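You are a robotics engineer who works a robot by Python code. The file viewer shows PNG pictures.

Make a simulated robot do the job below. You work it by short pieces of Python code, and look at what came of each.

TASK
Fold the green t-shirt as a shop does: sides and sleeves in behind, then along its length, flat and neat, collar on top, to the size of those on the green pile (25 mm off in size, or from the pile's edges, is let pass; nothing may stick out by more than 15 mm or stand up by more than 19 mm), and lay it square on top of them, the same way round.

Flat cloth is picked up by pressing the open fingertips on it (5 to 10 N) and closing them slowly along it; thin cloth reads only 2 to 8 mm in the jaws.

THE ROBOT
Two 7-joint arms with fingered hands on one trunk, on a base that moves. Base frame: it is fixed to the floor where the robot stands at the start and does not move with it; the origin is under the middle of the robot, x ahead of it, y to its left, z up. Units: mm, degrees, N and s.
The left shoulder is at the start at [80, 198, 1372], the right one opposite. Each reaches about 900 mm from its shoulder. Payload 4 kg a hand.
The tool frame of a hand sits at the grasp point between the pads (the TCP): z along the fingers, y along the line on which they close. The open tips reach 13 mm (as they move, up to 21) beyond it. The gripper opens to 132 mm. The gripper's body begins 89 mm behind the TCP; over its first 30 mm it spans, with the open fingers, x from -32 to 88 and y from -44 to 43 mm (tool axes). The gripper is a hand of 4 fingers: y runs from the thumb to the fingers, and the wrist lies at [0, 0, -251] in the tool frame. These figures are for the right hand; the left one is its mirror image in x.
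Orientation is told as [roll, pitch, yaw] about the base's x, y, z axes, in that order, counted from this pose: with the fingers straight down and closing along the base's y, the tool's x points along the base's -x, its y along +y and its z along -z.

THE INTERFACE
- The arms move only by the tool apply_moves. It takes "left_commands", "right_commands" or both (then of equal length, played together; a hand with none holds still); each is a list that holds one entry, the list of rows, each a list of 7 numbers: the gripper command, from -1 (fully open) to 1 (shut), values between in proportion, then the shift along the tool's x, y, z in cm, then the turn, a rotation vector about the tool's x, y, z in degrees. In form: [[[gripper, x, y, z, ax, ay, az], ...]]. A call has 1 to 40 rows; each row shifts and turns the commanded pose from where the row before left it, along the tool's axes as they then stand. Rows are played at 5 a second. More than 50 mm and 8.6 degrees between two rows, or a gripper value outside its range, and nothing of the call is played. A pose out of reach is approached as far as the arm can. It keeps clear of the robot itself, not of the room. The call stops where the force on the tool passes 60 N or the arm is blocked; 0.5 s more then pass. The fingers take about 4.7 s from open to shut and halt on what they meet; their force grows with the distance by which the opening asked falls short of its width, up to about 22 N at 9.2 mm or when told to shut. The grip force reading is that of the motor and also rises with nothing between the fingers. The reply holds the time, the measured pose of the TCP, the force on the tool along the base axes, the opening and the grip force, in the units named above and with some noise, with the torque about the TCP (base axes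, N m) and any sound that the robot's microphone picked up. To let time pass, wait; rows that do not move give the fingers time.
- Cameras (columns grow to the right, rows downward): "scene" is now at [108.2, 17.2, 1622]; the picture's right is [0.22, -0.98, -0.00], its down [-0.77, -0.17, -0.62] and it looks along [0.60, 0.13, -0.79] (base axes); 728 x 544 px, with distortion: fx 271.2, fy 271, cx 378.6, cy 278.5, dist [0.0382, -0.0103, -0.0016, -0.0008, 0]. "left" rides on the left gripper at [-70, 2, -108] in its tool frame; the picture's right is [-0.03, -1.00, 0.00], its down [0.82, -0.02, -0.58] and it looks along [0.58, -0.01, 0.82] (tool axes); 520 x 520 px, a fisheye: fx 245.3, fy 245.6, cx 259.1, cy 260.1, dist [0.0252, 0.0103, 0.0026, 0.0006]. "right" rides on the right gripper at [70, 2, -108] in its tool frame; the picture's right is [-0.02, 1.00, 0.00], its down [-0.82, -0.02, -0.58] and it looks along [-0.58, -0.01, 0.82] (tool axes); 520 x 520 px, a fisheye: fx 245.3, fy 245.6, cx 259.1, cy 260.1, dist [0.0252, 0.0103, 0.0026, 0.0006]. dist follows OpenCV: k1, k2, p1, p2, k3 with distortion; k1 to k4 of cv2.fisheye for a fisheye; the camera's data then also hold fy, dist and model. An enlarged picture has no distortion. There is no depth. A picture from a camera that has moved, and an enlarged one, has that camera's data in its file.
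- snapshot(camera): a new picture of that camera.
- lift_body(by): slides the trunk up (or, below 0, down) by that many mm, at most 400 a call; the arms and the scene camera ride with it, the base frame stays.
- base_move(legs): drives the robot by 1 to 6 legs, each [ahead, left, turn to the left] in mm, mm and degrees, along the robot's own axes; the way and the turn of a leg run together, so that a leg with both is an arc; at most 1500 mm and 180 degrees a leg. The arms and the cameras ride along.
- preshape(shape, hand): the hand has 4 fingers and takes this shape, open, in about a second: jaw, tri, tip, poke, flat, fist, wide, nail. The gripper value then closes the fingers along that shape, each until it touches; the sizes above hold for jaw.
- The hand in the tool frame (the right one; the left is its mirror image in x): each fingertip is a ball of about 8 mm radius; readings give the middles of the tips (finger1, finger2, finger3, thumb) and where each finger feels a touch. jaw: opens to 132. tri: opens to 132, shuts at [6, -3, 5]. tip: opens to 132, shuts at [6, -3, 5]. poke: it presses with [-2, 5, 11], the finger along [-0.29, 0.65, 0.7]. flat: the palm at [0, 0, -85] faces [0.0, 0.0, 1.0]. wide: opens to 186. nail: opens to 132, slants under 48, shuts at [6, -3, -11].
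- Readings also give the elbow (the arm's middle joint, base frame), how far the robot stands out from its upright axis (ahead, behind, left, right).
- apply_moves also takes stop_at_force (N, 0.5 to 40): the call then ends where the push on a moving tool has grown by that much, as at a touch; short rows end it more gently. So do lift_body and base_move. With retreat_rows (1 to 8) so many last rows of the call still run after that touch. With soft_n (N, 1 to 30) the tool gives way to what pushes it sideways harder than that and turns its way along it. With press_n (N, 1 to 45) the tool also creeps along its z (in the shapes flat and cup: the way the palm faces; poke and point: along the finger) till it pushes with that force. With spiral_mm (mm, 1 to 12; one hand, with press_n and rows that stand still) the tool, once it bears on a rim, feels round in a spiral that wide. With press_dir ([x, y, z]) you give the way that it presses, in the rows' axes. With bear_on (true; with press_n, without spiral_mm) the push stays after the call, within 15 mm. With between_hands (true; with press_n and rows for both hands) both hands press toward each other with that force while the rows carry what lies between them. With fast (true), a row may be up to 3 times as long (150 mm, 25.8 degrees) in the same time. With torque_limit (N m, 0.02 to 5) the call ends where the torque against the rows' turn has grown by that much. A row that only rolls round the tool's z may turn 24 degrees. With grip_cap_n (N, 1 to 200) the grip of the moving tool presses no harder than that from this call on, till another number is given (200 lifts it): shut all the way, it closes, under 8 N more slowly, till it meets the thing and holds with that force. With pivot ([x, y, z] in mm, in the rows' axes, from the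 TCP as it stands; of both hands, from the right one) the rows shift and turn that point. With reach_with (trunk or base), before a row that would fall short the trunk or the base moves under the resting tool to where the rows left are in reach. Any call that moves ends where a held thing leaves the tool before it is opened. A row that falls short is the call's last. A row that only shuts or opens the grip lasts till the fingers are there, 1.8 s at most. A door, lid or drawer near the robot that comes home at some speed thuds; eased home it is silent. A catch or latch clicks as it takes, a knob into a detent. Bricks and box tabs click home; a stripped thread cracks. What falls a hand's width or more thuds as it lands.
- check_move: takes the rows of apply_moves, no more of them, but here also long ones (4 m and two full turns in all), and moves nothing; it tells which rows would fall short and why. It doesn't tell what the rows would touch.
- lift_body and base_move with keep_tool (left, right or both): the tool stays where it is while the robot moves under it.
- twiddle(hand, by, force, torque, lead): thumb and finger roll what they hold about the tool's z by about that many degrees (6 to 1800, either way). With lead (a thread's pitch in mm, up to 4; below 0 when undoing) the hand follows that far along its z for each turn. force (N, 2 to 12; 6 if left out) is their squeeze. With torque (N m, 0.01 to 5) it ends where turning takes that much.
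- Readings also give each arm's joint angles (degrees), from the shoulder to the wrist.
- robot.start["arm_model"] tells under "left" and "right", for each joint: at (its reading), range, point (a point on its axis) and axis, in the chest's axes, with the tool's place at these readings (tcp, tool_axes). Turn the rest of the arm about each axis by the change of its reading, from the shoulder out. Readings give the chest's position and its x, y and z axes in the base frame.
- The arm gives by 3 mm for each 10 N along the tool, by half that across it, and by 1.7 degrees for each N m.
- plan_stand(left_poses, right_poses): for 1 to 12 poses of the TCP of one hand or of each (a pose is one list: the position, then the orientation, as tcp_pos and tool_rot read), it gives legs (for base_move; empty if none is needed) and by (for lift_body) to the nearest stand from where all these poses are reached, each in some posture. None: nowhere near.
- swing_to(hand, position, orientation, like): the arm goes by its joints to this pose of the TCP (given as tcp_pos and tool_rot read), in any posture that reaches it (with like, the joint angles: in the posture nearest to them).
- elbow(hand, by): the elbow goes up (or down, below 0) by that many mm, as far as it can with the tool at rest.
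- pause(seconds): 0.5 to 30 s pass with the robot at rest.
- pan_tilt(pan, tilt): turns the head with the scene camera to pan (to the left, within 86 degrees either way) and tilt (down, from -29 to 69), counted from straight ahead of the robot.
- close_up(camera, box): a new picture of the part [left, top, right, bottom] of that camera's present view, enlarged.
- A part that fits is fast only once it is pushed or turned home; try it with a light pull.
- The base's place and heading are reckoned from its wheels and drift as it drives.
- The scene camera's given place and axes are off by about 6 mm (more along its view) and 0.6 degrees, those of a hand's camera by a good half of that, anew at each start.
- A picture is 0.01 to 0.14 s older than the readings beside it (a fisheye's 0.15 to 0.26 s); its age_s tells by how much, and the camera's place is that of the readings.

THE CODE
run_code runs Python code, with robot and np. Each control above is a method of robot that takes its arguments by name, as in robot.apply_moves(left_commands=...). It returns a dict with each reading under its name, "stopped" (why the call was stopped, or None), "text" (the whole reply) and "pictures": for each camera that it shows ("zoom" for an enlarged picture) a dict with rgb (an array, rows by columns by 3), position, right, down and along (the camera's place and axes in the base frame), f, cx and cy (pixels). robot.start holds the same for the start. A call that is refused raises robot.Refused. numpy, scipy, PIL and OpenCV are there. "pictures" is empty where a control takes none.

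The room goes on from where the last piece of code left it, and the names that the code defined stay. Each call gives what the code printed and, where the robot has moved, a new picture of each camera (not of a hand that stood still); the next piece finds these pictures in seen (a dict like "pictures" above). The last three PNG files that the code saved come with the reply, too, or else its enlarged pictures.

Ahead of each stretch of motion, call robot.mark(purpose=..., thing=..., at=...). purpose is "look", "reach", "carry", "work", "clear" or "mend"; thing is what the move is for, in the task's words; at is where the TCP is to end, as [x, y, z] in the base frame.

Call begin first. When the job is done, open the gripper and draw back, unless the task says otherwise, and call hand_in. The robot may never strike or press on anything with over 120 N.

Request:
begin()

```text
The code runs in /workdir/runs/start0.
t: 0.0
left_tcp_pos: [339.1, 189.5, 1019.1]
left_tool_rot: [0.0, 0.0, 0.0]
left_wrist_force: [0.0, 0.0, 0.0]
left_torque: [0.0, 0.0, 0.0]
left_opening: 131.7
left_gripper_force: 0.0
left_shape: jaw
left_fingertips: [[-18.1, 73.4, 4.8], [17.7, 74.3, 4.8], [18.2, -74.3, 4.6], [-18.1, -73.7, 5.0]]
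left_joint angles: [-1.8, -61.3, 92.1, 86.0, 110.4, 158.9, -157.8]
left_elbow: [50.0, 198.0, 1165.9]
right_tcp_pos: [368.3, -121.6, 1019.0]
right_tool_rot: [0.0, 0.0, 0.2]
right_wrist_force: [0.0, 0.0, 0.0]
right_torque: [0.0, 0.0, 0.0]
right_opening: 131.7
right_gripper_force: 0.1
right_shape: jaw
right_fingertips: [[17.9, 73.8, 5.1], [-16.8, 74.0, 5.0], [-18.2, -74.5, 5.9], [17.1, -73.5, 5.1]]
right_joint angles: [-14.8, -48.9, 90.0, 76.9, 105.8, 163.8, 30.4]
right_elbow: [91.0, -195.0, 1159.1]
trunk travel left (down, up): [-782.0, 58.0]
robot x, y, heading: [-1.8, 2.3, 0.2]
stands out: [430.0, 280.0, 280.0, 300.0]
chest position: [1.1, 0.1, 1372.2]
chest axes: [[1.0, 0.0, -0.0008], [0.0, 1.0, -0.0001], [0.0008, 0.0001, 1.0]]
head pan, tilt: [12.5, 51.9]
at 0 s; pictures: scene, right, left
```

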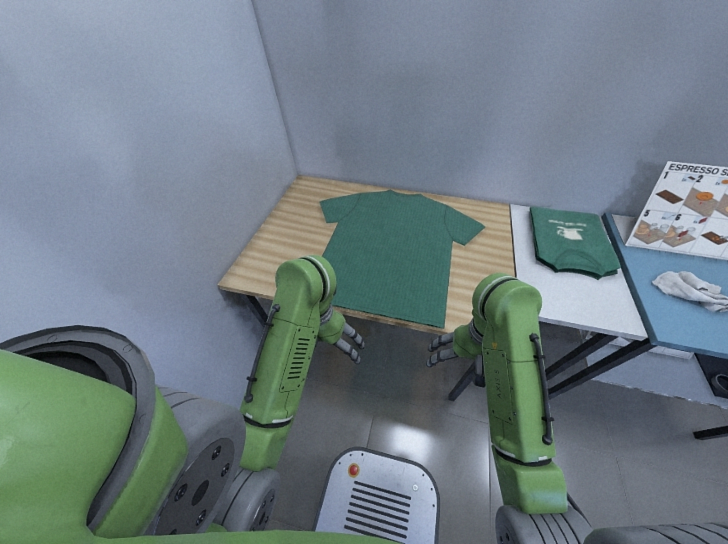

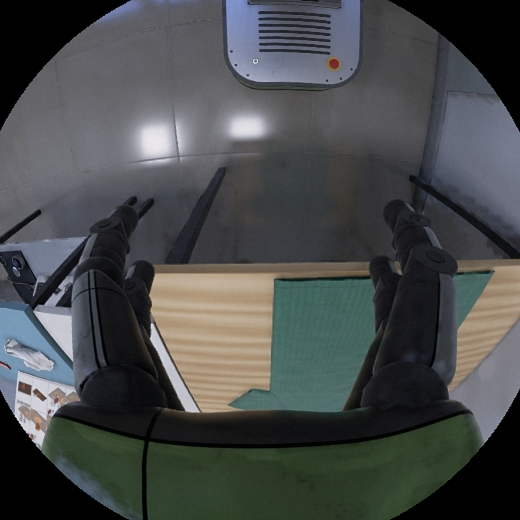

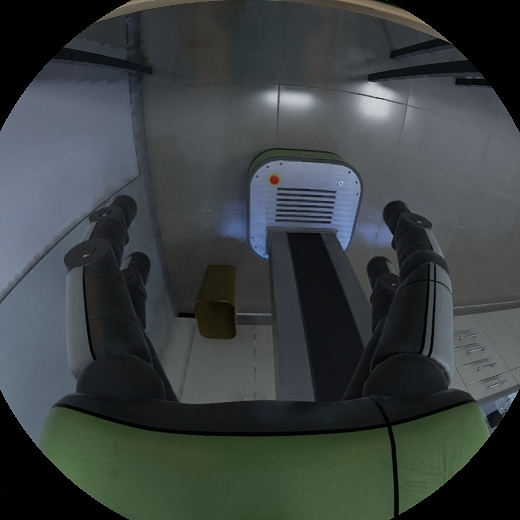

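```python
import json
print(robot.start.keys())
for k,v in robot.start.items():
    if k not in('pictures','text'): print(k,v)
for k,p in robot.start['pictures'].items():
    print(k,{a:b for a,b in p.items() if a!='rgb'})
z1=robot.close_up(camera='scene',box=[290,160,520,340])
z2=robot.close_up(camera='scene',box=[500,180,650,300])
print(z1['text'])
print({a:b for a,b in z1['pictures']['zoom'].items() if a!='rgb'}, z1['pictures']['zoom']['rgb'].shape)
```

```text
dict_keys(['stopped', 'text', 't', 'left_tcp_pos', 'left_tool_rot', 'left_wrist_force', 'left_torque', 'left_opening', 'left_gripper_force', 'left_shape', 'left_fingertips', 'left_joint angles', 'left_elbow', 'right_tcp_pos', 'right_tool_rot', 'right_wrist_force', 'right_torque', 'right_opening', 'right_gripper_force', 'right_shape', 'right_fingertips', 'right_joint angles', 'right_elbow', 'trunk travel left (down, up)', 'robot x, y, heading', 'stands out', 'chest position', 'chest axes', 'head pan, tilt', 'pictures', 'arm_model'])
stopped None
t 0.0
left_tcp_pos [339.1, 189.5, 1019.1]
left_tool_rot [0.0, 0.0, 0.0]
left_wrist_force [0.0, 0.0, 0.0]
left_torque [0.0, 0.0, 0.0]
left_opening 131.7
left_gripper_force 0.0
left_shape jaw
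left_fingertips [[-18.1, 73.4, 4.8], [17.7, 74.3, 4.8], [18.2, -74.3, 4.6], [-18.1, -73.7, 5.0]]
left_joint angles [-1.8, -61.3, 92.1, 86.0, 110.4, 158.9, -157.8]
left_elbow [50.0, 198.0, 1165.9]
right_tcp_pos [368.3, -121.6, 1019.0]
right_tool_rot [0.0, 0.0, 0.2]
right_wrist_force [0.0, 0.0, 0.0]
right_torque [0.0, 0.0, 0.0]
right_opening 131.7
right_gripper_force 0.1
right_shape jaw
right_fingertips [[17.9, 73.8, 5.1], [-16.8, 74.0, 5.0], [-18.2, -74.5, 5.9], [17.1, -73.5, 5.1]]
right_joint angles [-14.8, -48.9, 90.0, 76.9, 105.8, 163.8, 30.4]
right_elbow [91.0, -195.0, 1159.1]
trunk travel left (down, up) [-782.0, 58.0]
robot x, y, heading [-1.8, 2.3, 0.2]
stands out [430.0, 280.0, 280.0, 300.0]
chest position [1.1, 0.1, 1372.2]
chest axes [[1.0, 0.0, -0.0008], [0.0, 1.0, -0.0001], [0.0008, 0.0001, 1.0]]
head pan, tilt [12.5, 51.9]
arm_model {'left': {'at': [-1.81, -61.27, 92.05, 85.95, 110.4, 158.91, -157.77], 'range': [[-107.0, 107.0], [-66.0, 124.0], [-26.0, 95.0], [2.0, 147.0], [-164.0, 164.0], [-164.0, 164.0], [-172.0, 172.0]], 'point': [[78.9, 197.4, 100.3], [78.9, 197.4, 0.2], [-68.2, 202.0, -80.6], [48.7, 198.4, -206.4], [152.1, 195.1, -194.6], [337.2, 189.3, -101.1], [337.3, 189.3, -171.1]], 'axis': [[-0.0008, -0.0001, 1.0], [-0.0315, -0.9995, -0.0001], [-0.0315, -0.9995, -0.0001], [-0.0315, -0.9995, -0.0001], [-0.8923, 0.0282, -0.4505], [-0.8022, 0.3273, 0.4993], [-0.0012, -0.0002, 1.0]], 'slides': [False, False, False, False, False, False, False], 'tcp': [337.5, 189.3, -352.4], 'tool_axes': [[-1.0, -0.0003, -0.0012], [-0.0003, 1.0, 0.0002], [0.0012, 0.0002, -1.0]]}, 'right': {'at': [-14.81, -48.92, 90.05, 76.89, 105.85, 163.8, 30.44], 'range': [[-107.0, 107.0], [-66.0, 124.0], [-26.0, 95.0], [2.0, 147.0], [-164.0, 164.0], [-164.0, 164.0], [-172.0, 172.0]],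 'point': [[78.9, -197.7, 100.2], [78.9, -197.7, 0.2], [-43.4, -230.0, -110.3], [89.8, -194.8, -213.0], [189.4, -168.5, -198.8], [366.4, -121.7, -101.2], [366.5, -121.7, -171.2]], 'axis': [[0.0008, 0.0001, -1.0], [0.2556, -0.9668, 0.0001], [0.2556, -0.9668, 0.0001], [0.2556, -0.9668, 0.0001], [0.853, 0.2256, 0.4706], [0.7452, 0.4416, -0.4997], [0.001, -0.0005, -1.0]], 'slides': [False, False, False, False, False, False, False], 'tcp': [366.7, -121.8, -352.5], 'tool_axes': [[-1.0, -0.0042, -0.001], [-0.0042, 1.0, -0.0005], [0.001, -0.0005, -1.0]]}}
scene {'position': array([ 108.2,   17.2, 1622. ]), 'right': array([ 2.163e-01, -9.763e-01, -1.000e-04]), 'down': array([-0.7692, -0.1704, -0.6159]), 'along': array([ 0.6013,  0.1333, -0.7878]), 'f': 271.2, 'cx': 378.6, 'cy': 278.5, 'fy': 271.0, 'dist': array([ 0.0382, -0.0103, -0.0016, -0.0008,  0.    ]), 'model': 'radial', 'age_s': 0.051}
right {'position': array([ 298.7, -119.8, 1126.7]), 'right': array([ 2.020e-02,  9.998e-01, -6.000e-04]), 'down': array([ 0.8162, -0.0161,  0.5776]), 'along': array([ 0.5775, -0.012 , -0.8164]), 'f': 245.3, 'cx': 259.1, 'cy': 260.1, 'fy': 245.6, 'dist': array([0.0252, 0.0103, 0.0026, 0.0006]), 'model': 'fisheye', 'age_s': 0.162}
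left {'position': array([ 409.5,  191.6, 1127.5]), 'right': array([ 2.650e-02, -9.997e-01, -3.000e-04]), 'down': array([-0.8161, -0.0218,  0.5774]), 'along': array([-0.5772, -0.0151, -0.8165]), 'f': 245.3, 'cx': 259.1, 'cy': 260.1, 'fy': 245.6, 'dist': array([0.0252, 0.0103, 0.0026, 0.0006]), 'model': 'fisheye', 'age_s': 0.256}
3.03 times; it has an f, cx and cy of its own
{'position': array([ 108.2,   17.2, 1622. ]), 'right': array([ 2.163e-01, -9.763e-01, -1.000e-04]), 'down': array([-0.7692, -0.1704, -0.6159]), 'along': array([ 0.6013,  0.1333, -0.7878]), 'f': 822.6, 'cx': 285.0, 'cy': 356.2, 'age_s': 0.051} (543, 728, 3)
at 0 s; pictures: 002_zoom.png, 003_zoom.png
```

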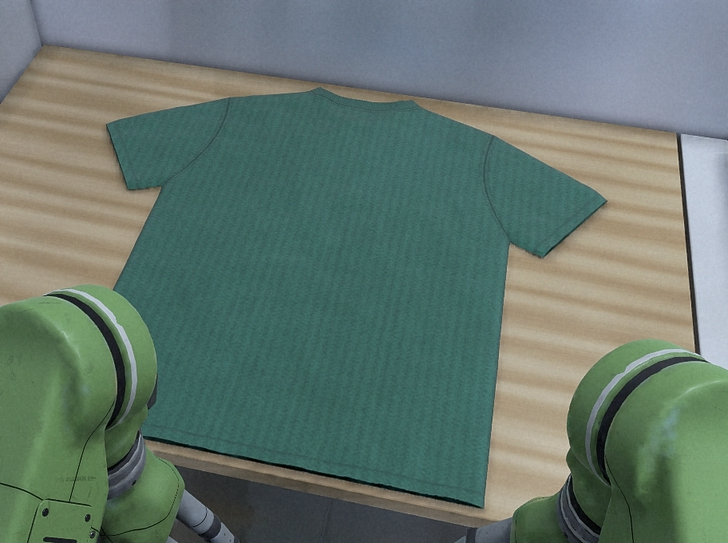

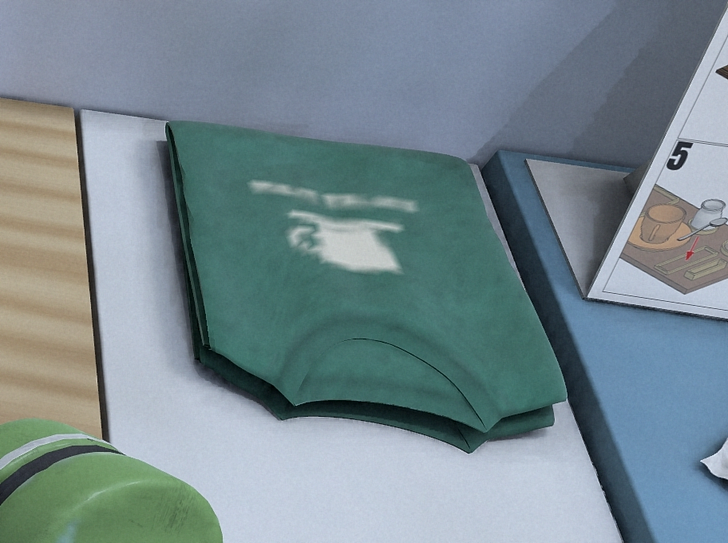

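```python
import cv2
from PIL import Image, ImageDraw
def ray(p,u,v):
    fy=p.get('fy',p['f'])
    if 'dist' in p:
        K=np.array([[p['f'],0,p['cx']],[0,fy,p['cy']],[0,0,1.]])
        pt=np.array([[[u,v]]],float)
        if p['model']=='fisheye': x,y=cv2.fisheye.undistortPoints(pt,K,np.array(p['dist'],float)).ravel()
        else: x,y=cv2.undistortPoints(pt,K,np.array(p['dist'],float)).ravel()
    else: x,y=(u-p['cx'])/p['f'],(v-p['cy'])/fy
    d=x*np.array(p['right'])+y*np.array(p['down'])+np.array(p['along'])
    return np.array(p['position'],float),d/np.linalg.norm(d)
def onz(p,u,v,z):
    o,d=ray(p,u,v); return o+d*(z-o[2])/d[2]
def tri(*obs):
    A=np.zeros((3,3));b=np.zeros(3);R=[]
    for p,u,v in obs:
        o,d=ray(p,u,v);M=np.eye(3)-np.outer(d,d);A+=M;b+=M@o;R.append((o,M))
    X=np.linalg.solve(A,b)
    return X,[round(float(np.linalg.norm(M@(X-o))),1) for o,M in R]
def proj(p,X):
    X=np.atleast_2d(np.array(X,float))-np.array(p['position'])
    c=np.stack([X@np.array(p['right']),X@np.array(p['down']),X@np.array(p['along'])],1)
    fy=p.get('fy',p['f'])
    if 'dist' in p:
        if p['model']=='fisheye':
            r=np.hypot(c[:,0],c[:,1]);th=np.arctan2(r,c[:,2]);k=p['dist']
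            td=th*(1+k[0]*th**2+k[1]*th**4+k[2]*th**6+k[3]*th**8)
            s=td/np.maximum(r,1e-9);x=c[:,0]*s;y=c[:,1]*s
        else:
            x=c[:,0]/c[:,2];y=c[:,1]/c[:,2];k1,k2,p1,p2,k3=p['dist'];r2=x*x+y*y
            s=1+k1*r2+k2*r2**2+k3*r2**3
            x,y=x*s+2*p1*x*y+p2*(r2+2*x*x),y*s+p1*(r2+2*y*y)+2*p2*x*y
    else: x=c[:,0]/c[:,2];y=c[:,1]/c[:,2]
    return np.stack([p['f']*x+p['cx'],fy*y+p['cy']],1)
def ortho(p,z,x0,x1,y0,y1,s=1.0,grid=50,name=None):
    xs=np.arange(x1,x0,-1/s);ys=np.arange(y1,y0,-1/s)
    Y,X=np.meshgrid(ys,xs)
    uv=proj(p,np.stack([X.ravel(),Y.ravel(),np.full(X.size,z)],1)).reshape(X.shape+(2,)).astype(np.float32)
    im=cv2.remap(np.ascontiguousarray(p['rgb']),uv[...,0],uv[...,1],cv2.INTER_CUBIC)
    raw=im.copy()
    if grid:
        I=Image.fromarray(im).convert('RGBA');O=Image.new('RGBA',I.size,(0,0,0,0));D=ImageDraw.Draw(O)
        for x in range(int(np.ceil(x0/grid))*grid,int(x1)+1,grid):
            r=(x1-x)*s;D.line([(0,r),(I.size[0],r)],fill=(255,255,0,70));D.text((2,r+1),str(x),fill=(255,0,0,255))
        for y in range(int(np.ceil(y0/grid))*grid,int(y1)+1,grid):
            c=(y1-y)*s;D.line([(c,0),(c,I.size[1])],fill=(255,255,0,70));D.text((c+2,2),str(y),fill=(255,0,0,255))
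        im=np.array(Image.alpha_composite(I,O).convert('RGB'))
    if name: Image.fromarray(im).save(name)
    return raw
S0=robot.start['pictures']
z3=robot.close_up(camera='right',box=[210,250,380,420])
z4=robot.close_up(camera='right',box=[400,220,520,340])
z5=robot.close_up(camera='right',box=[0,260,180,440])
Z1=z1['pictures']['zoom'];Z2=z2['pictures']['zoom'];Z3=z3['pictures']['zoom'];Z4=z4['pictures']['zoom'];Z5=z5['pictures']['zoom']
print(tri((S0['scene'],444,327),(S0['right'],275,279)))
```

```text
(array([ 579.6020075 , -100.80064927,  794.46784969]), [4.9, 4.9])
at 0 s; pictures: 004_zoom.png, 005_zoom.png, 006_zoom.png
```

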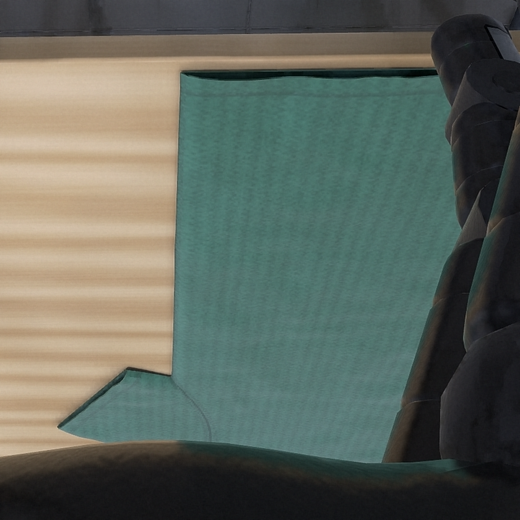

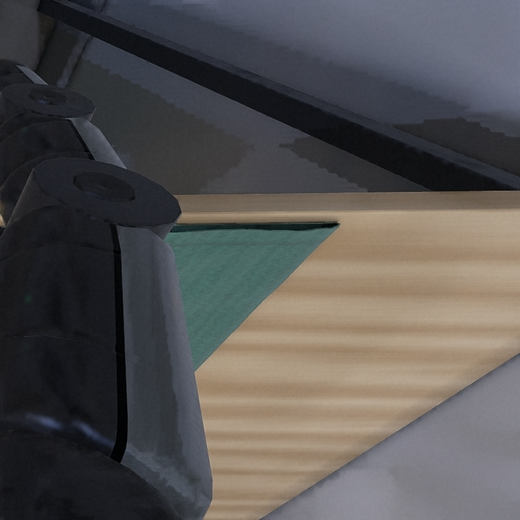

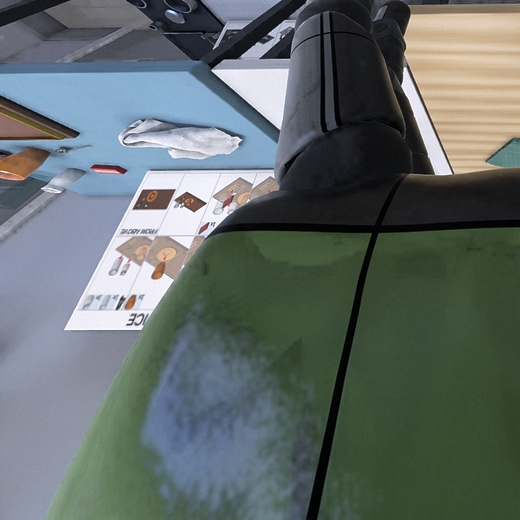

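```python
print(tri((Z1,484,507),(Z3,181,72)))
print(tri((Z1,510,242),(Z3,172,376)))
print(tri((Z1,541,258),(Z3,128,368)))
print(tri((Z1,607,202),(Z3,58,427)))
for z in (780,790,800):
    print(z,[np.round(onz(Z1,*q,z)[:2]).tolist() for q in [(484,507),(510,242),(541,258),(607,202)]],[np.round(onz(Z3,*q,z)[:2]).tolist() for q in [(181,72),(172,376),(128,368),(58,427)]])
    print(onz(Z4,339,224,z))
ortho(S0['scene'],790,450,1450,-800,800,s=0.8,grid=100,name='o1.png');
```

```text
(array([ 571.61276261, -101.8158923 ,  801.8864373 ]), [4.1, 4.1])
(array([ 991.05721779, -106.08000579,  811.95644598]), [3.8, 3.8])
(array([ 969.66149711, -151.45638523,  812.15322367]), [1.6, 1.6])
(array([1101.13070617, -240.11882687,  817.28292132]), [2.2, 2.2])
780 [[587.0, -108.0], [1028.0, -115.0], [1005.0, -160.0], [1148.0, -254.0]] [[586.0, -98.0], [1058.0, -101.0], [1037.0, -153.0], [1196.0, -252.0]]
[589.13941648 470.13317433 780.        ]
790 [[582.0, -107.0], [1017.0, -113.0], [994.0, -158.0], [1135.0, -251.0]] [[578.0, -98.0], [1036.0, -101.0], [1016.0, -152.0], [1170.0, -248.0]]
[580.76216189 453.11750735 790.        ]
800 [[576.0, -105.0], [1006.0, -112.0], [983.0, -156.0], [1123.0, -248.0]] [[569.0, -99.0], [1014.0, -102.0], [994.0, -151.0], [1144.0, -244.0]]
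[572.3849073  436.10184036 800.        ]
at 0 s; pictures: o1.png
```

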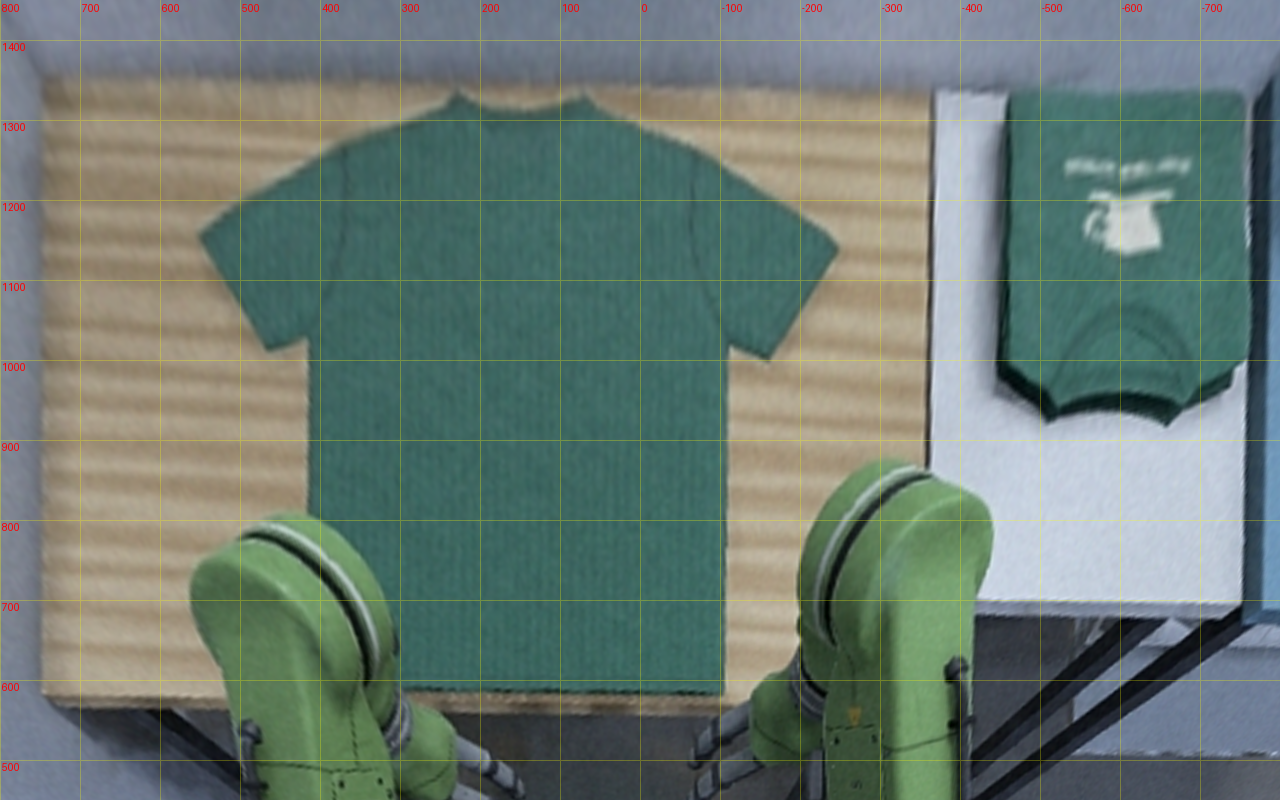

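```python
a=robot.close_up(camera='scene',box=[520,225,640,295])
b=robot.close_up(camera='scene',box=[200,270,600,544])
c=robot.close_up(camera='left',box=[160,130,420,410])
A1=a['pictures']['zoom'];B1=b['pictures']['zoom'];C1=c['pictures']['zoom']
```

```text
at 0 s; pictures: 007_zoom.png, 008_zoom.png, 009_zoom.png
```

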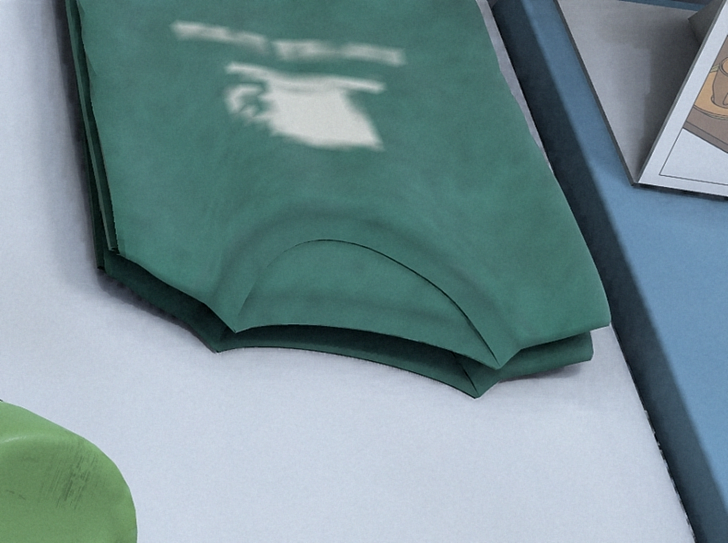

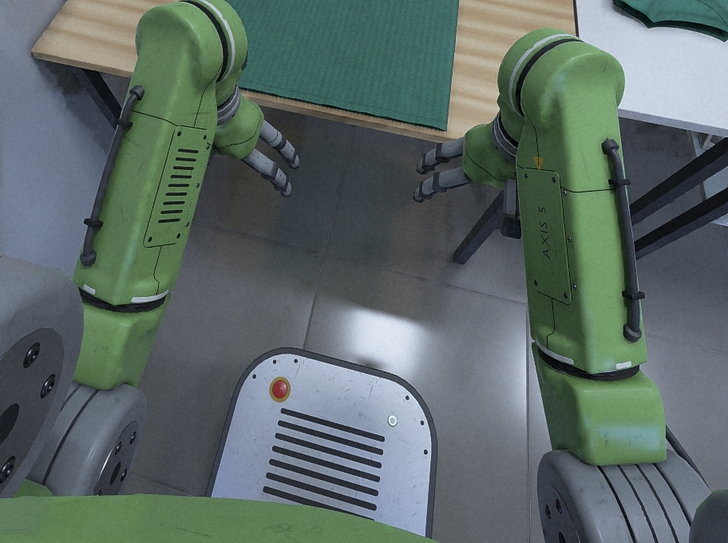

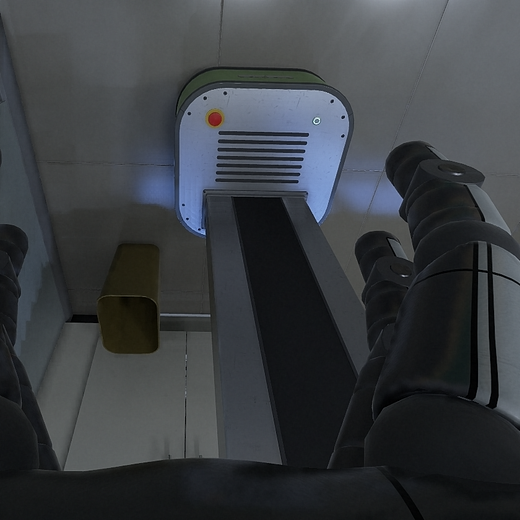

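```python
print('red button',tri((B1,280,388),(C1,214,118),(S0['right'],333,64)))
print('white button',tri((B1,392,420),(C1,317,121),(S0['right'],255,61)))
zb=tri((B1,280,388),(C1,214,118))[0][2]-10
for q in [(207,193),(304,195),(260,84),(177,160),(350,130)]: print(q,onz(C1,*q,zb))
print('leg foot',onz(B1,458,262,0),onz(S0['right'],222,169,0), onz(S0['right'],411,178,0), onz(S0['left'],152,71,0),onz(S0['left'],369,78,0))
print('bin',onz(C1,140,245,0))
for z in (812,):
  for q in [(31,55),(577,45)]: print(onz(B1,*q,z))
for q in [(398,52),(458,78)]:print(onz(S0['left'],*q,0))
from scipy.spatial.transform import Rotation as Rot
from scipy.optimize import least_squares
AM=robot.start['arm_model']
def fk(h,q):
    m=AM[h];R=np.eye(3);t=np.zeros(3);P=[]
    for i in range(7):
        p=np.array(m['point'][i]);a=np.array(m['axis'][i]);a=a/np.linalg.norm(a)
        P.append(R@p+t)
        th=np.radians(q[i]-m['at'][i]);K=np.array([[0,-a[2],a[1]],[a[2],0,-a[0]],[-a[1],a[0],0]])
        Ri=np.eye(3)+np.sin(th)*K+(1-np.cos(th))*K@K
        t=R@(p-Ri@p)+t;R=R@Ri
    T=np.array(m['tool_axes']).T
    return R@np.array(m['tcp'])+t,R@T,np.array(P)
R0=np.diag([-1.,1,-1])
def rpy2R(r): return Rot.from_euler('xyz',r,degrees=True).as_matrix()@R0
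def R2rpy(R): return Rot.from_matrix(R@R0.T).as_euler('xyz',degrees=True)
for h in('left','right'):
    print(fk(h,AM[h]['at']))
    best=0
    for q3 in np.arange(-26,96,2):
        for q4 in np.arange(2,148,2):
            q=list(AM[h]['at']);q[2]=q3;q[3]=q4
            P=fk(h,q)[2];d=np.linalg.norm(P[5]-P[1])
            if d>best:best=d;bb=(q3,q4)
    print(best,bb)
print(robot.plan_stand(right_poses=[[1100,-230,812,0,-40,0],[1100,246,812,0,-40,0]],left_poses=[[585,-95,812,0,0,0],[585,111,812,0,0,0]]))
print(robot.plan_stand(right_poses=[[1260,20,812,0,-40,0],[620,20,830,0,0,0]],left_poses=[[1260,280,812,0,-40,0],[620,280,830,0,0,0]]))
```

```text
red button (array([151.79528982, 128.49643464, 258.63494256]), [9.4, 3.2, 12.3])
white button (array([ 151.87138342, -123.656006  ,  264.38683126]), [7.6, 3.5, 10.8])
(207, 193) [-49.83359197 137.93144456 265.81097115]
(304, 195) [ -48.89009902 -132.88440904  265.81097115]
(260, 84) [236.44607563  30.07255541 265.81097115]
(177, 160) [ 45.18804882 221.45268651 265.81097115]
(350, 130) [ 135.75395555 -208.5720959   265.81097115]
leg foot [ 590.99217529 -288.76433156    0.        ] [ 575.31220627 -298.05788816    0.        ] [589.87539056 662.5879882    0.        ] [599.94317451 660.24969412   0.        ] [ 595.28619851 -282.14811099    0.        ]
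bin [-434.06562763  379.00141584    0.        ]
[558.55282373 718.98131898 812.        ]
[ 820.37550935 -347.20609929  812.        ]
[ 749.09006433 -410.87606892    0.        ]
[ 725.91148709 -771.53476236    0.        ]
(array([ 337.5,  189.3, -352.4]), array([[-1.0e+00, -3.0e-04,  1.2e-03],
       [-3.0e-04,  1.0e+00,  2.0e-04],
       [-1.2e-03,  2.0e-04, -1.0e+00]]), array([[ 7.890e+01,  1.974e+02,  1.003e+02],
       [ 7.890e+01,  1.974e+02,  2.000e-01],
       [-6.820e+01,  2.020e+02, -8.060e+01],
       [ 4.870e+01,  1.984e+02, -2.064e+02],
       [ 1.521e+02,  1.951e+02, -1.946e+02],
       [ 3.372e+02,  1.893e+02, -1.011e+02],
       [ 3.373e+02,  1.893e+02, -1.711e+02]]))
646.8974585358189 (np.int64(-12), np.int64(18))
(array([ 366.7, -121.8, -352.5]), array([[-1.0e+00, -4.2e-03,  1.0e-03],
       [-4.2e-03,  1.0e+00, -5.0e-04],
       [-1.0e-03, -5.0e-04, -1.0e+00]]), array([[ 7.890e+01, -1.977e+02,  1.002e+02],
       [ 7.890e+01, -1.977e+02,  2.000e-01],
       [-4.340e+01, -2.300e+02, -1.103e+02],
       [ 8.980e+01, -1.948e+02, -2.130e+02],
       [ 1.894e+02, -1.685e+02, -1.988e+02],
       [ 3.664e+02, -1.217e+02, -1.012e+02],
       [ 3.665e+02, -1.217e+02, -1.712e+02]]))
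646.9492189710894 (np.int64(-12), np.int64(18))
{'stopped': None, 'text': 'legs: [[525.0, 150.0, 0.0], [0.0, 0.0, 15.0]]\nby: 0.0', 'legs': [[525.0, 150.0, 0.0], [0.0, 0.0, 15.0]], 'by': 0.0, 'pictures': {}}
{'stopped': None, 'text': 'legs: [[525.0, 150.0, 0.0]]\nby: -100.0', 'legs': [[525.0, 150.0, 0.0]], 'by': -100.0, 'pictures': {}}
at 0 s; pictures: scene
```

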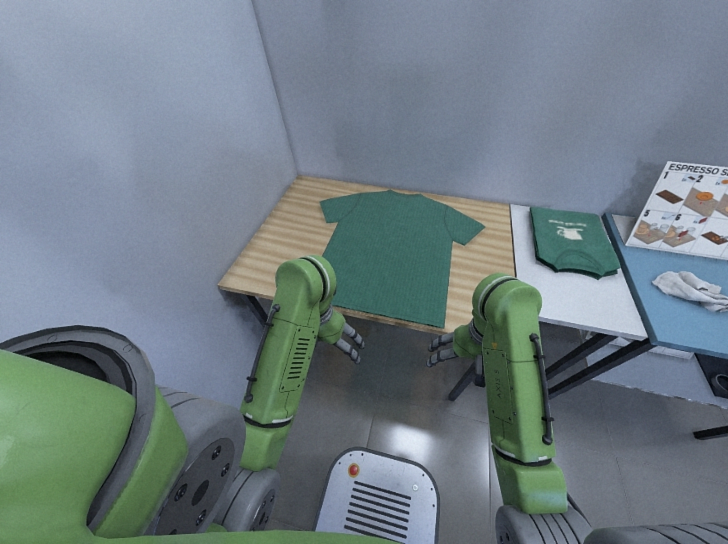

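```python
import matplotlib
matplotlib.use('Agg')
import matplotlib.pyplot as plt
h='left';pts=[]
for q2 in np.arange(-66,125,6):
  for q3 in np.arange(-26,96,8):
    for q4 in np.arange(2,148,8):
        q=list(AM[h]['at']);q[0]=0;q[1]=q2;q[2]=q3;q[3]=q4
        P=fk(h,q)[2];pts.append(P[5]-P[1])
pts=np.array(pts)
plt.figure(figsize=(8,8));plt.plot(pts[:,0],pts[:,2],'.',ms=2);plt.axis('equal');plt.grid()
for qq in ([-61,92,86],[-66,20,20],[-66,60,40],[-30,30,60],[0,0,20]):
    q=list(AM[h]['at']);q[0]=0;q[1:4]=qq;P=fk(h,q)[2];P=P-P[1];plt.plot(P[1:6,0],P[1:6,2],'o-')
plt.savefig('ws.png')
```

```text
Traceback (most recent call last):
  File "code6", line 2, in <module>
    import matplotlib
ModuleNotFoundError: No module named 'matplotlib'
at 0 s; pictures: none, as the robot has not moved
```

```python
h='left';pts=[]
for q2 in np.arange(-66,125,6):
  for q3 in np.arange(-26,96,8):
    for q4 in np.arange(2,148,8):
        q=list(AM[h]['at']);q[0]=0;q[1]=q2;q[2]=q3;q[3]=q4
        P=fk(h,q)[2];pts.append(P[5]-P[1])
pts=np.array(pts)
I=Image.new('RGB',(840,840),'white');D=ImageDraw.Draw(I);f=lambda x,z:(420+x*.6,420-z*.6)
for g in range(-700,701,100):
    D.line([f(g,-700),f(g,700)],fill=(220,220,220));D.line([f(-700,g),f(700,g)],fill=(220,220,220));D.text(f(g,0),str(g),fill='black');D.text(f(0,g),str(g),fill='black')
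for p in pts:D.point(f(p[0],p[2]),fill='blue')
for qq in ([-61,92,86],[-66,20,20],[-66,60,40],[-30,30,60],[0,0,20]):
    q=list(AM[h]['at']);q[0]=0;q[1:4]=qq;P=fk(h,q)[2];P=P-P[1];D.line([f(p[0],p[2]) for p in P[1:6]],fill='red',width=2);D.text(f(P[5][0],P[5][2]),str(qq),fill='black')
I.save('ws.png')
```

```text
at 0 s; pictures: ws.png
```

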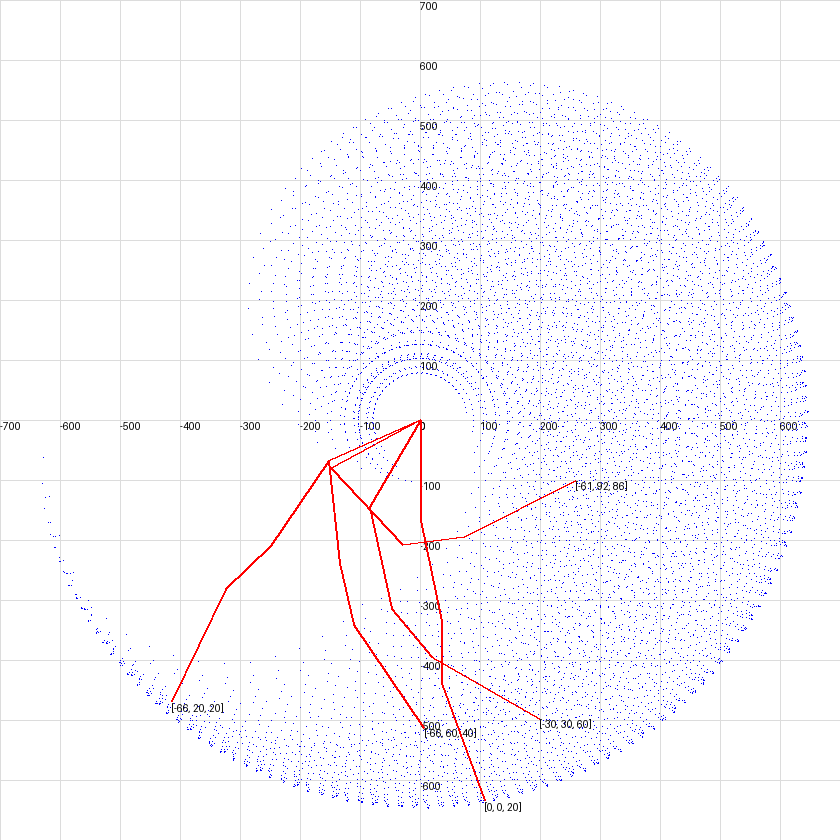

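```python
import time
for h in AM:
    m=AM[h];m['P']=np.array(m['point']);m['A']=np.array(m['axis']);m['A']/=np.linalg.norm(m['A'],axis=1)[:,None];m['lo']=np.array(m['range'])[:,0];m['hi']=np.array(m['range'])[:,1]
def fkj(h,q):
    m=AM[h];R=np.eye(3);t=np.zeros(3);P=np.zeros((7,3));Ax=np.zeros((7,3))
    for i in range(7):
        p=m['P'][i];a=m['A'][i];P[i]=R@p+t;Ax[i]=R@a
        th=np.radians(q[i]-m['at'][i]);K=np.array([[0,-a[2],a[1]],[a[2],0,-a[0]],[-a[1],a[0],0]])
        Ri=np.eye(3)+np.sin(th)*K+(1-np.cos(th))*K@K
        t=R@(p-Ri@p)+t;R=R@Ri
    return R@np.array(m['tcp'])+t,R@np.array(m['tool_axes']).T,P,Ax
def ik(h,p,R,q0,it=60):
    m=AM[h];q=np.array(q0,float)
    for k in range(it):
        x,Rx,P,Ax=fkj(h,q)
        e=np.r_[(p-x)/250,Rot.from_matrix(R@Rx.T).as_rotvec()]
        if np.linalg.norm(e)<2e-3:break
        J=np.vstack([np.cross(Ax,x-P).T/250,Ax.T])
        w=np.ones(7)
        for _ in range(3):
            Jw=J*w;dq=np.degrees(w*(Jw.T@np.linalg.solve(Jw@Jw.T+2e-3*np.eye(6),e)))
            dq*=min(1,15/max(1e-9,np.abs(dq).max()))
            bad=((q+dq<m['lo'])&(q<=m['lo']+.01))|((q+dq>m['hi'])&(q>=m['hi']-.01))
            if not bad.any():break
            w[bad]=0
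        q=np.clip(q+dq,m['lo'],m['hi'])
    return q,np.linalg.norm(e)*250
def Rz(a):return Rot.from_euler('z',a,degrees=True).as_matrix()
def Rx_(a):return Rot.from_euler('x',a,degrees=True).as_matrix()
def Ry_(a):return Rot.from_euler('y',a,degrees=True).as_matrix()
def spheres(h,q):
    x,R,P,_=fkj(h,q);s=[];sg=1 if h=='right' else -1
    def seg(a,b,r,n):
        for t in np.linspace(0,1,n):s.append(np.r_[a+(b-a)*t,r])
    seg(P[1],P[2],65,4);seg(P[2],P[3],60,4);seg(P[3],P[4],50,3);seg(P[4],P[5],48,5);seg(P[5],x-R[:,2]*120,52,4);seg(x-R[:,2]*80,x-R[:,2]*20,42,3)
    s.append(np.r_[x+R@np.array([70*sg,0,-115]),28])
    return np.array(s)
def clear(ql,qr):
    a=spheres('left',ql);b=spheres('right',qr)
    d=np.linalg.norm(a[:,None,:3]-b[None,:,:3],axis=2)-a[:,None,3]-b[None,:,3]
    s=np.vstack([a[4:],b[4:]]);dd=np.maximum(np.maximum(np.array([-250,-137,-1200])-s[:,:3],s[:,:3]-np.array([-50,137,200])),0)
    return d.min(),(np.linalg.norm(dd,axis=1)-s[:,3]).min()
def toch(st,p,R):
    M=Rz(st[2]);return M.T@(np.array(p,float)-np.array([st[0],st[1],1372+st[3]])),M.T@R
def evalpath(st,paths):
    q={h:np.array(AM[h]['at']) for h in paths};worst=0;mc=[1e9,1e9];out=[]
    for i in range(len(paths['left'])):
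        for h in paths:
            p,R=toch(st,*paths[h][i]);q[h],e=ik(h,p,R,q[h],it=80 if i==0 else 30);worst=max(worst,e)
        c=clear(q['left'],q['right']);mc=np.minimum(mc,c);out.append((q['left'].copy(),q['right'].copy(),c))
    return worst,mc,out
def sidepath(p0,p1,hgt,tilt,roll,yaw=0,n=5):
    o=[]
    for t in np.linspace(0,1,n):
        p=np.array(p0)*(1-t)+np.array(p1)*t+np.array([0,0,hgt*np.sin(np.pi*t)])
        o.append((p,Rx_(roll*t)@Ry_(-tilt)@Rz(yaw)@R0))
    return o
t0=time.time()
for opt,near,far in(('A','left','right'),('B','right','left')):
  for st in [(510,150,0,0),(450,150,0,0),(450,150,0,-80),(480,150,20,0),(480,150,-20,0),(450,150,30,0),(450,150,-30,0),(450,250,-30,0),(450,150,-45,0),(450,50,30,0),(450,50,-30,0)]:
    for roll in (0,-45):
      w,mc,out=evalpath(st,{near:sidepath([590,-90,820],[590,105,825],80,0,roll),far:sidepath([1100,-220,820],[1100,235,825],180,25,roll)})
      print(opt,st,roll,round(w),np.round(mc))
print(time.time()-t0)
```

```text
A (510, 150, 0, 0) 0 4 [-30.  69.]
A (510, 150, 0, 0) -45 59 [-14.  69.]
A (450, 150, 0, 0) 0 11 [-43.  76.]
A (450, 150, 0, 0) -45 86 [-23.  76.]
A (450, 150, 0, -80) 0 0 [-89.  76.]
A (450, 150, 0, -80) -45 55 [-71.  76.]
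A (480, 150, 20, 0) 0 8 [-25.  39.]
A (480, 150, 20, 0) -45 60 [-18.  39.]
A (480, 150, -20, 0) 0 23 [-43.  80.]
A (480, 150, -20, 0) -45 114 [-16.  68.]
A (450, 150, 30, 0) 0 13 [-33.  28.]
A (450, 150, 30, 0) -45 93 [-24.  28.]
A (450, 150, -30, 0) 0 69 [-28.  83.]
A (450, 150, -30, 0) -45 152 [-2. 80.]
A (450, 250, -30, 0) 0 70 [-40.  83.]
A (450, 250, -30, 0) -45 111 [-18.  83.]
A (450, 150, -45, 0) 0 104 [19. 80.]
A (450, 150, -45, 0) -45 180 [-46.  65.]
A (450, 50, 30, 0) 0 0 [-42.  57.]
A (450, 50, 30, 0) -45 60 [-16.  32.]
A (450, 50, -30, 0) 0 113 [18. 87.]
A (450, 50, -30, 0) -45 198 [44. 86.]
B (510, 150, 0, 0) 0 109 [  4. -60.]
B (510, 150, 0, 0) -45 123 [-55.  22.]
B (450, 150, 0, 0) 0 141 [116. -60.]
B (450, 150, 0, 0) -45 141 [  2. -60.]
B (450, 150, 0, -80) 0 108 [133. -60.]
B (450, 150, 0, -80) -45 108 [ -2. -60.]
B (480, 150, 20, 0) 0 172 [-60.  31.]
B (480, 150, 20, 0) -45 172 [-60. -60.]
B (480, 150, -20, 0) 0 68 [99. 13.]
B (480, 150, -20, 0) -45 122 [20. 13.]
B (450, 150, 30, 0) 0 213 [-94.  36.]
B (450, 150, 30, 0) -45 213 [-97.  31.]
B (450, 150, -30, 0) 0 54 [76. 44.]
B (450, 150, -30, 0) -45 123 [23. 44.]
B (450, 250, -30, 0) 0 120 [157. -12.]
B (450, 250, -30, 0) -45 120 [ 21. -12.]
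B (450, 150, -45, 0) 0 167 [187.  62.]
B (450, 150, -45, 0) -45 228 [159.  17.]
B (450, 50, 30, 0) 0 156 [-86. -60.]
B (450, 50, 30, 0) -45 156 [-52. -60.]
B (450, 50, -30, 0) 0 0 [ 1. 55.]
B (450, 50, -30, 0) -45 116 [-17.  17.]
1.981175184249878
at 0 s; pictures: none, as the robot has not moved
```

```python
rng=np.random.default_rng(0)
def room(st):
    M=Rz(st[2])[:2,:2];c=np.array(st[:2])
    col=max((M@np.array(v)+c)[0] for v in[(-50,137),(-50,-137),(-250,137),(-250,-137)])
    dl=1e9
    for leg in[(590,-288),(595,660)]:
        v=M.T@(np.array(leg)-c);d=np.maximum(np.abs(v-np.array([-15,0]))-np.array([265-80,230-80]),0);dl=min(dl,np.linalg.norm(d)-80-25)
    return 558-col,dl
res=[];t0=time.time()
while time.time()-t0<50:
    st=(rng.uniform(380,540),rng.uniform(0,250),rng.uniform(-60,0),rng.uniform(-120,50))
    r=room(st)
    if r[0]<30 or r[1]<25:continue
    tn=rng.choice([0,0,10,20]);tf=rng.choice([0,15,25,35]);rn=rng.choice([0,-30,-45]);rf=rng.choice([0,-30,-45]);yw=rng.choice([0,180])
    w,mc,out=evalpath(st,{'right':sidepath([590,-90,820],[590,105,825],80,tn,rn,yw),'left':sidepath([1100,-220,820],[1100,235,825],180,tf,rf)})
    if w<2:res.append((min(mc),np.round(mc),np.round(st),tn,tf,rn,rf,yw))
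res.sort(key=lambda r:-r[0])
print(len(res))
for r in res[:40]:print(*[np.round(x) for x in r])
```

```text
14
36.0 [80. 36.] [ 461.  204.  -47. -107.] 10 25 0 0 0
25.0 [58. 25.] [433.  77. -48. -60.] 20 0 0 -30 0
15.0 [15. 67.] [408.  97. -56.   3.] 10 15 0 0 0
2.0 [44.  2.] [449.  48. -41. -87.] 20 0 0 -30 0
0.0 [ 0. 52.] [ 423.   46.  -21. -102.] 20 35 0 0 0
-4.0 [-4. 54.] [463.  55. -21. -68.] 0 35 0 0 0
-13.0 [-13.  60.] [442.  43. -29. -57.] 0 15 0 0 0
-20.0 [  3. -20.] [469.  53. -35.   9.] 10 25 -30 0 0
-37.0 [-37.  42.] [438. 113. -42. -42.] 0 25 -30 0 0
-38.0 [-38.   5.] [453.  74. -38. -44.] 0 15 -45 0 0
-61.0 [-61.   6.] [ 388.   67.  -56. -113.] 0 0 -30 0 0
-64.0 [-64.  34.] [475.  52. -16. -28.] 0 35 -30 0 0
-77.0 [-77.  62.] [392.   8. -25. -51.] 0 35 -45 0 0
-89.0 [-89.  13.] [387.  82. -56. -90.] 0 15 -30 0 0
at 0 s; pictures: none, as the robot has not moved
```

```python
def wrist_angle(h,q):
    x,R,P,Ax=fkj(h,q);f=P[5]-P[4];f/=np.linalg.norm(f);return np.degrees(np.arccos(f@R[:,2]))
# planar family for a wrist point: (q1..q4), forearm direction
def planar_setup(h):
    q=list(AM[h]['at']);q[0]=0;q[1]=q[2]=q[3]=0;x,R,P,Ax=fkj(h,q)
    v=[(P[2]-P[1]),(P[3]-P[2]),(P[5]-P[3]),(P[5]-P[4])]
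    return P[1],[np.hypot(a[0],a[2]) for a in v],[np.arctan2(a[2],a[0]) for a in v]
PS={h:planar_setup(h) for h in AM}
def family(h,p,R):
    S,L,a0=PS[h];w=p-251.3*R[:,2]-S;az=np.degrees(np.arctan2(w[1],w[0]));r=np.hypot(w[0],w[1]);out=[]
    for az_,r_ in((az,r),((az+360)%360-180,-r)):
        if abs(az_)>107:continue
        for q2 in np.arange(-66,124,3.):
            t=a0[0]+np.radians(q2);e=np.array([r_-L[0]*np.cos(t),w[2]-L[0]*np.sin(t)]);d=np.hypot(*e)
            c=(d*d-L[1]**2-L[2]**2)/(2*L[1]*L[2])
            if abs(c)>1:continue
            b=np.arccos(c);t2=np.arctan2(e[1],e[0])-np.arctan2(L[2]*np.sin(b),L[1]+L[2]*np.cos(b))
            q3=(np.degrees(t2-a0[1])-q2+180)%360-180;q4=np.degrees(b-(a0[2]-a0[1]))
            if not(-26<=q3<=95 and 2<=q4<=147):continue
            tf=a0[3]+np.radians(q2+q3+q4);f=np.array([np.cos(tf)*np.cos(np.radians(az_)),np.cos(tf)*np.sin(np.radians(az_)),np.sin(tf)])
            wa=np.degrees(np.arccos(f@R[:,2]))
            if wa<117.5:out.append((az_ if h=='left' else -az_,q2,q3,q4,wa))
    return out
print(family('left',np.array([337.5,189.3,-352.4]),R0))
print(family('right',np.array([366.7,-121.8,-352.5]),R0))
def sph2(h,q4,p,R):
    q=list(q4[:4])+list(AM[h]['at'][4:]);P=fkj(h,q)[2];s=[];sg=1 if h=='right' else -1
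    def seg(a,b,r,n):
        t=np.linspace(0,1,n)[:,None];s.append(np.c_[a+(b-a)*t,np.full(n,r)])
    seg(P[1],P[2],65,4);seg(P[2],P[3],60,4);seg(P[3],P[4],50,3);seg(P[4],P[5],48,5);seg(P[5],p-R[:,2]*120,52,4);seg(p-R[:,2]*80,p-R[:,2]*20,42,3)
    s.append(np.r_[p+R@np.array([70*sg,0,-115]),28][None])
    return np.vstack(s)
def colclear(s):
    s=s[4:];dd=np.maximum(np.maximum(np.array([-250,-137,-1200])-s[:,:3],s[:,:3]-np.array([-50,137,200])),0)
    return (np.linalg.norm(dd,axis=1)-s[:,3]).min()
def evalp(st,paths,verbose=False):
    mc=1e9;nf=1e9
    for i in range(len(paths['left'])):
        S={}
        for h in paths:
            p,R=toch(st,*paths[h][i]);F=family(h,p,R)
            if not F:return -999,0
            nf=min(nf,len(F));f=F[len(F)//2];S[h]=sph2(h,f,p,R)
            if verbose:print(i,h,len(F),np.round(F[0]),np.round(F[-1]),round(colclear(S[h])))
        a,b=S['left'],S['right'];d=(np.linalg.norm(a[:,None,:3]-b[None,:,:3],axis=2)-a[:,None,3]-b[None,:,3]).min()
        if verbose:print('  arm-arm',round(d))
        mc=min(mc,d,colclear(a),colclear(b))
    return mc,nf
def fpath(p0,p1,hgt,tilt,y0,y1,flip=0,n=5):
    return [(np.array(p0)*(1-t)+np.array(p1)*t+np.array([0,0,hgt*np.sin(np.pi*t)]),Rz(y0+(y1-y0)*t)@Ry_(-tilt)@Rz(flip)@R0) for t in np.linspace(0,1,n)]
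res=[];t0=time.time();N=0
while time.time()-t0<45:
    st=(rng.uniform(360,540),rng.uniform(0,280),rng.uniform(-65,0),rng.uniform(-100,55))
    r=room(st)
    if r[0]<30 or r[1]<25:continue
    N+=1
    tn=rng.choice([0,0,15]);tf=rng.choice([0,15,25])
    mc,nf=evalp(st,{'right':fpath([605,-85,820],[605,100,825],80,tn,0,0),'left':fpath([1085,-205,820],[1085,220,825],170,tf,-33,20)})
    if mc>-999:res.append((mc,nf,np.round(st),tn,tf))
res.sort(key=lambda r:-r[0]);print(N,len(res))
for r in res[:30]:print(*[np.round(x) for x in r])
print('straight down only')
for r in [r for r in res if r[3]==0 and r[4]==0][:12]:print(*[np.round(x) for x in r])
```

```text
[(np.float64(-1.793504540414304), np.float64(-63.0), np.float64(94.15130254013161), np.float64(84.54165308130344), np.float64(115.75166270040695)), (np.float64(-1.793504540414304), np.float64(-60.0), np.float64(90.67057803519629), np.float64(86.74860828701875), np.float64(117.47789340118693))]
[(np.float64(-14.770073395803907), np.float64(-51.0), np.float64(93.0338944198844), np.float64(74.62043354903302), np.float64(116.69613789218555))]
11283 2533
80.0 4 [440. 110. -40.  26.] 15 15
74.0 6 [427. 154. -62.  41.] 15 15
71.0 6 [434. 121. -52.  29.] 15 15
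70.0 5 [416. 187. -64.  16.] 15 15
70.0 3 [420.  82. -37.  14.] 15 15
69.0 5 [436. 110. -20. -63.] 15 25
69.0 5 [412. 137. -46. -13.] 15 15
69.0 5 [403. 248. -58. -51.] 0 25
68.0 5 [385. 246. -64. -40.] 15 25
68.0 6 [446.  97. -39.   4.] 15 15
68.0 5 [437. 156. -53.  25.] 15 15
68.0 4 [401. 243. -55. -77.] 0 25
67.0 3 [440. 131. -37. -22.] 15 15
66.0 6 [437. 125. -32. -19.] 15 25
66.0 5 [422. 267. -60. -41.] 0 25
66.0 4 [409.  88. -42.  20.] 15 15
65.0 5 [396. 244. -64. -24.] 15 25
65.0 4 [392. 243. -63. -96.] 15 15
65.0 7 [469. 126. -38. -20.] 15 15
65.0 3 [415. 240. -59.  -7.] 0 25
65.0 6 [458. 120. -31.  13.] 15 25
65.0 5 [401. 153. -60.  18.] 15 15
65.0 5 [428. 121. -38. -34.] 15 15
64.0 6 [465. 111. -25. -79.] 15 25
64.0 6 [448. 102. -46.  54.] 15 15
64.0 5 [447.  97. -26. -12.] 15 25
63.0 6 [410. 239. -58. -47.] 0 25
63.0 3 [463.  90. -12. -78.] 15 25
63.0 7 [396. 251. -62. -89.] 15 25
63.0 4 [412. 235. -64. -37.] 15 15
straight down only
37.0 1 [483. 112. -35. -86.] 0 0
36.0 1 [506.  70. -24. -60.] 0 0
36.0 1 [484.  78. -32. -50.] 0 0
34.0 2 [500.  63. -28. -45.] 0 0
26.0 1 [502.  55. -21. -88.] 0 0
25.0 1 [482.  53. -27. -54.] 0 0
25.0 5 [459.  20. -42.  50.] 0 0
25.0 1 [459. 112. -45. -61.] 0 0
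23.0 2 [437. 129. -53. -41.] 0 0
22.0 2 [453. 122. -49. -60.] 0 0
21.0 1 [482.  74. -31. -74.] 0 0
20.0 1 [463.  95. -44. -50.] 0 0
at 0 s; pictures: none, as the robot has not moved
```

```python
def tips(rd,h):
    R=rpy2R(rd[h+'_tool_rot']);return np.array(rd[h+'_tcp_pos'])+np.array(rd[h+'_fingertips'])@R.T
def zoom(cam,box):
    return robot.close_up(camera=cam,box=[int(round(b)) for b in box])['pictures']['zoom']
def mark_pts(p,X,name,r=8,scale=1):
    I=Image.fromarray(p['rgb']).resize((int(p['rgb'].shape[1]*scale),int(p['rgb'].shape[0]*scale)),Image.BICUBIC);D=ImageDraw.Draw(I)
    for x in np.atleast_2d(X):
        u,v=(proj(p,x)[0]+.5)*scale-.5;rr=max(1.5,r*p['f']*scale/((x-p['position'])@p['along']))
        D.ellipse([u-rr,v-rr,u+rr,v+rr],outline='red')
    I.save(name)
T0=zoom('scene',[335,315,455,405])
mark_pts(T0,np.vstack([tips(robot.start,'left'),tips(robot.start,'right')]),'t.png',scale=2)
U1=zoom('scene',[310,165,430,255]);U2=zoom('scene',[385,175,505,265]);U3=zoom('scene',[510,195,630,285])
Image.fromarray(np.vstack([U1['rgb'],U2['rgb']])).save('u.png')
Image.fromarray(U3['rgb']).resize((1456,1088),Image.BICUBIC).save('u3.png')
```

```text
at 0 s; pictures: t.png, u.png, u3.png
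```

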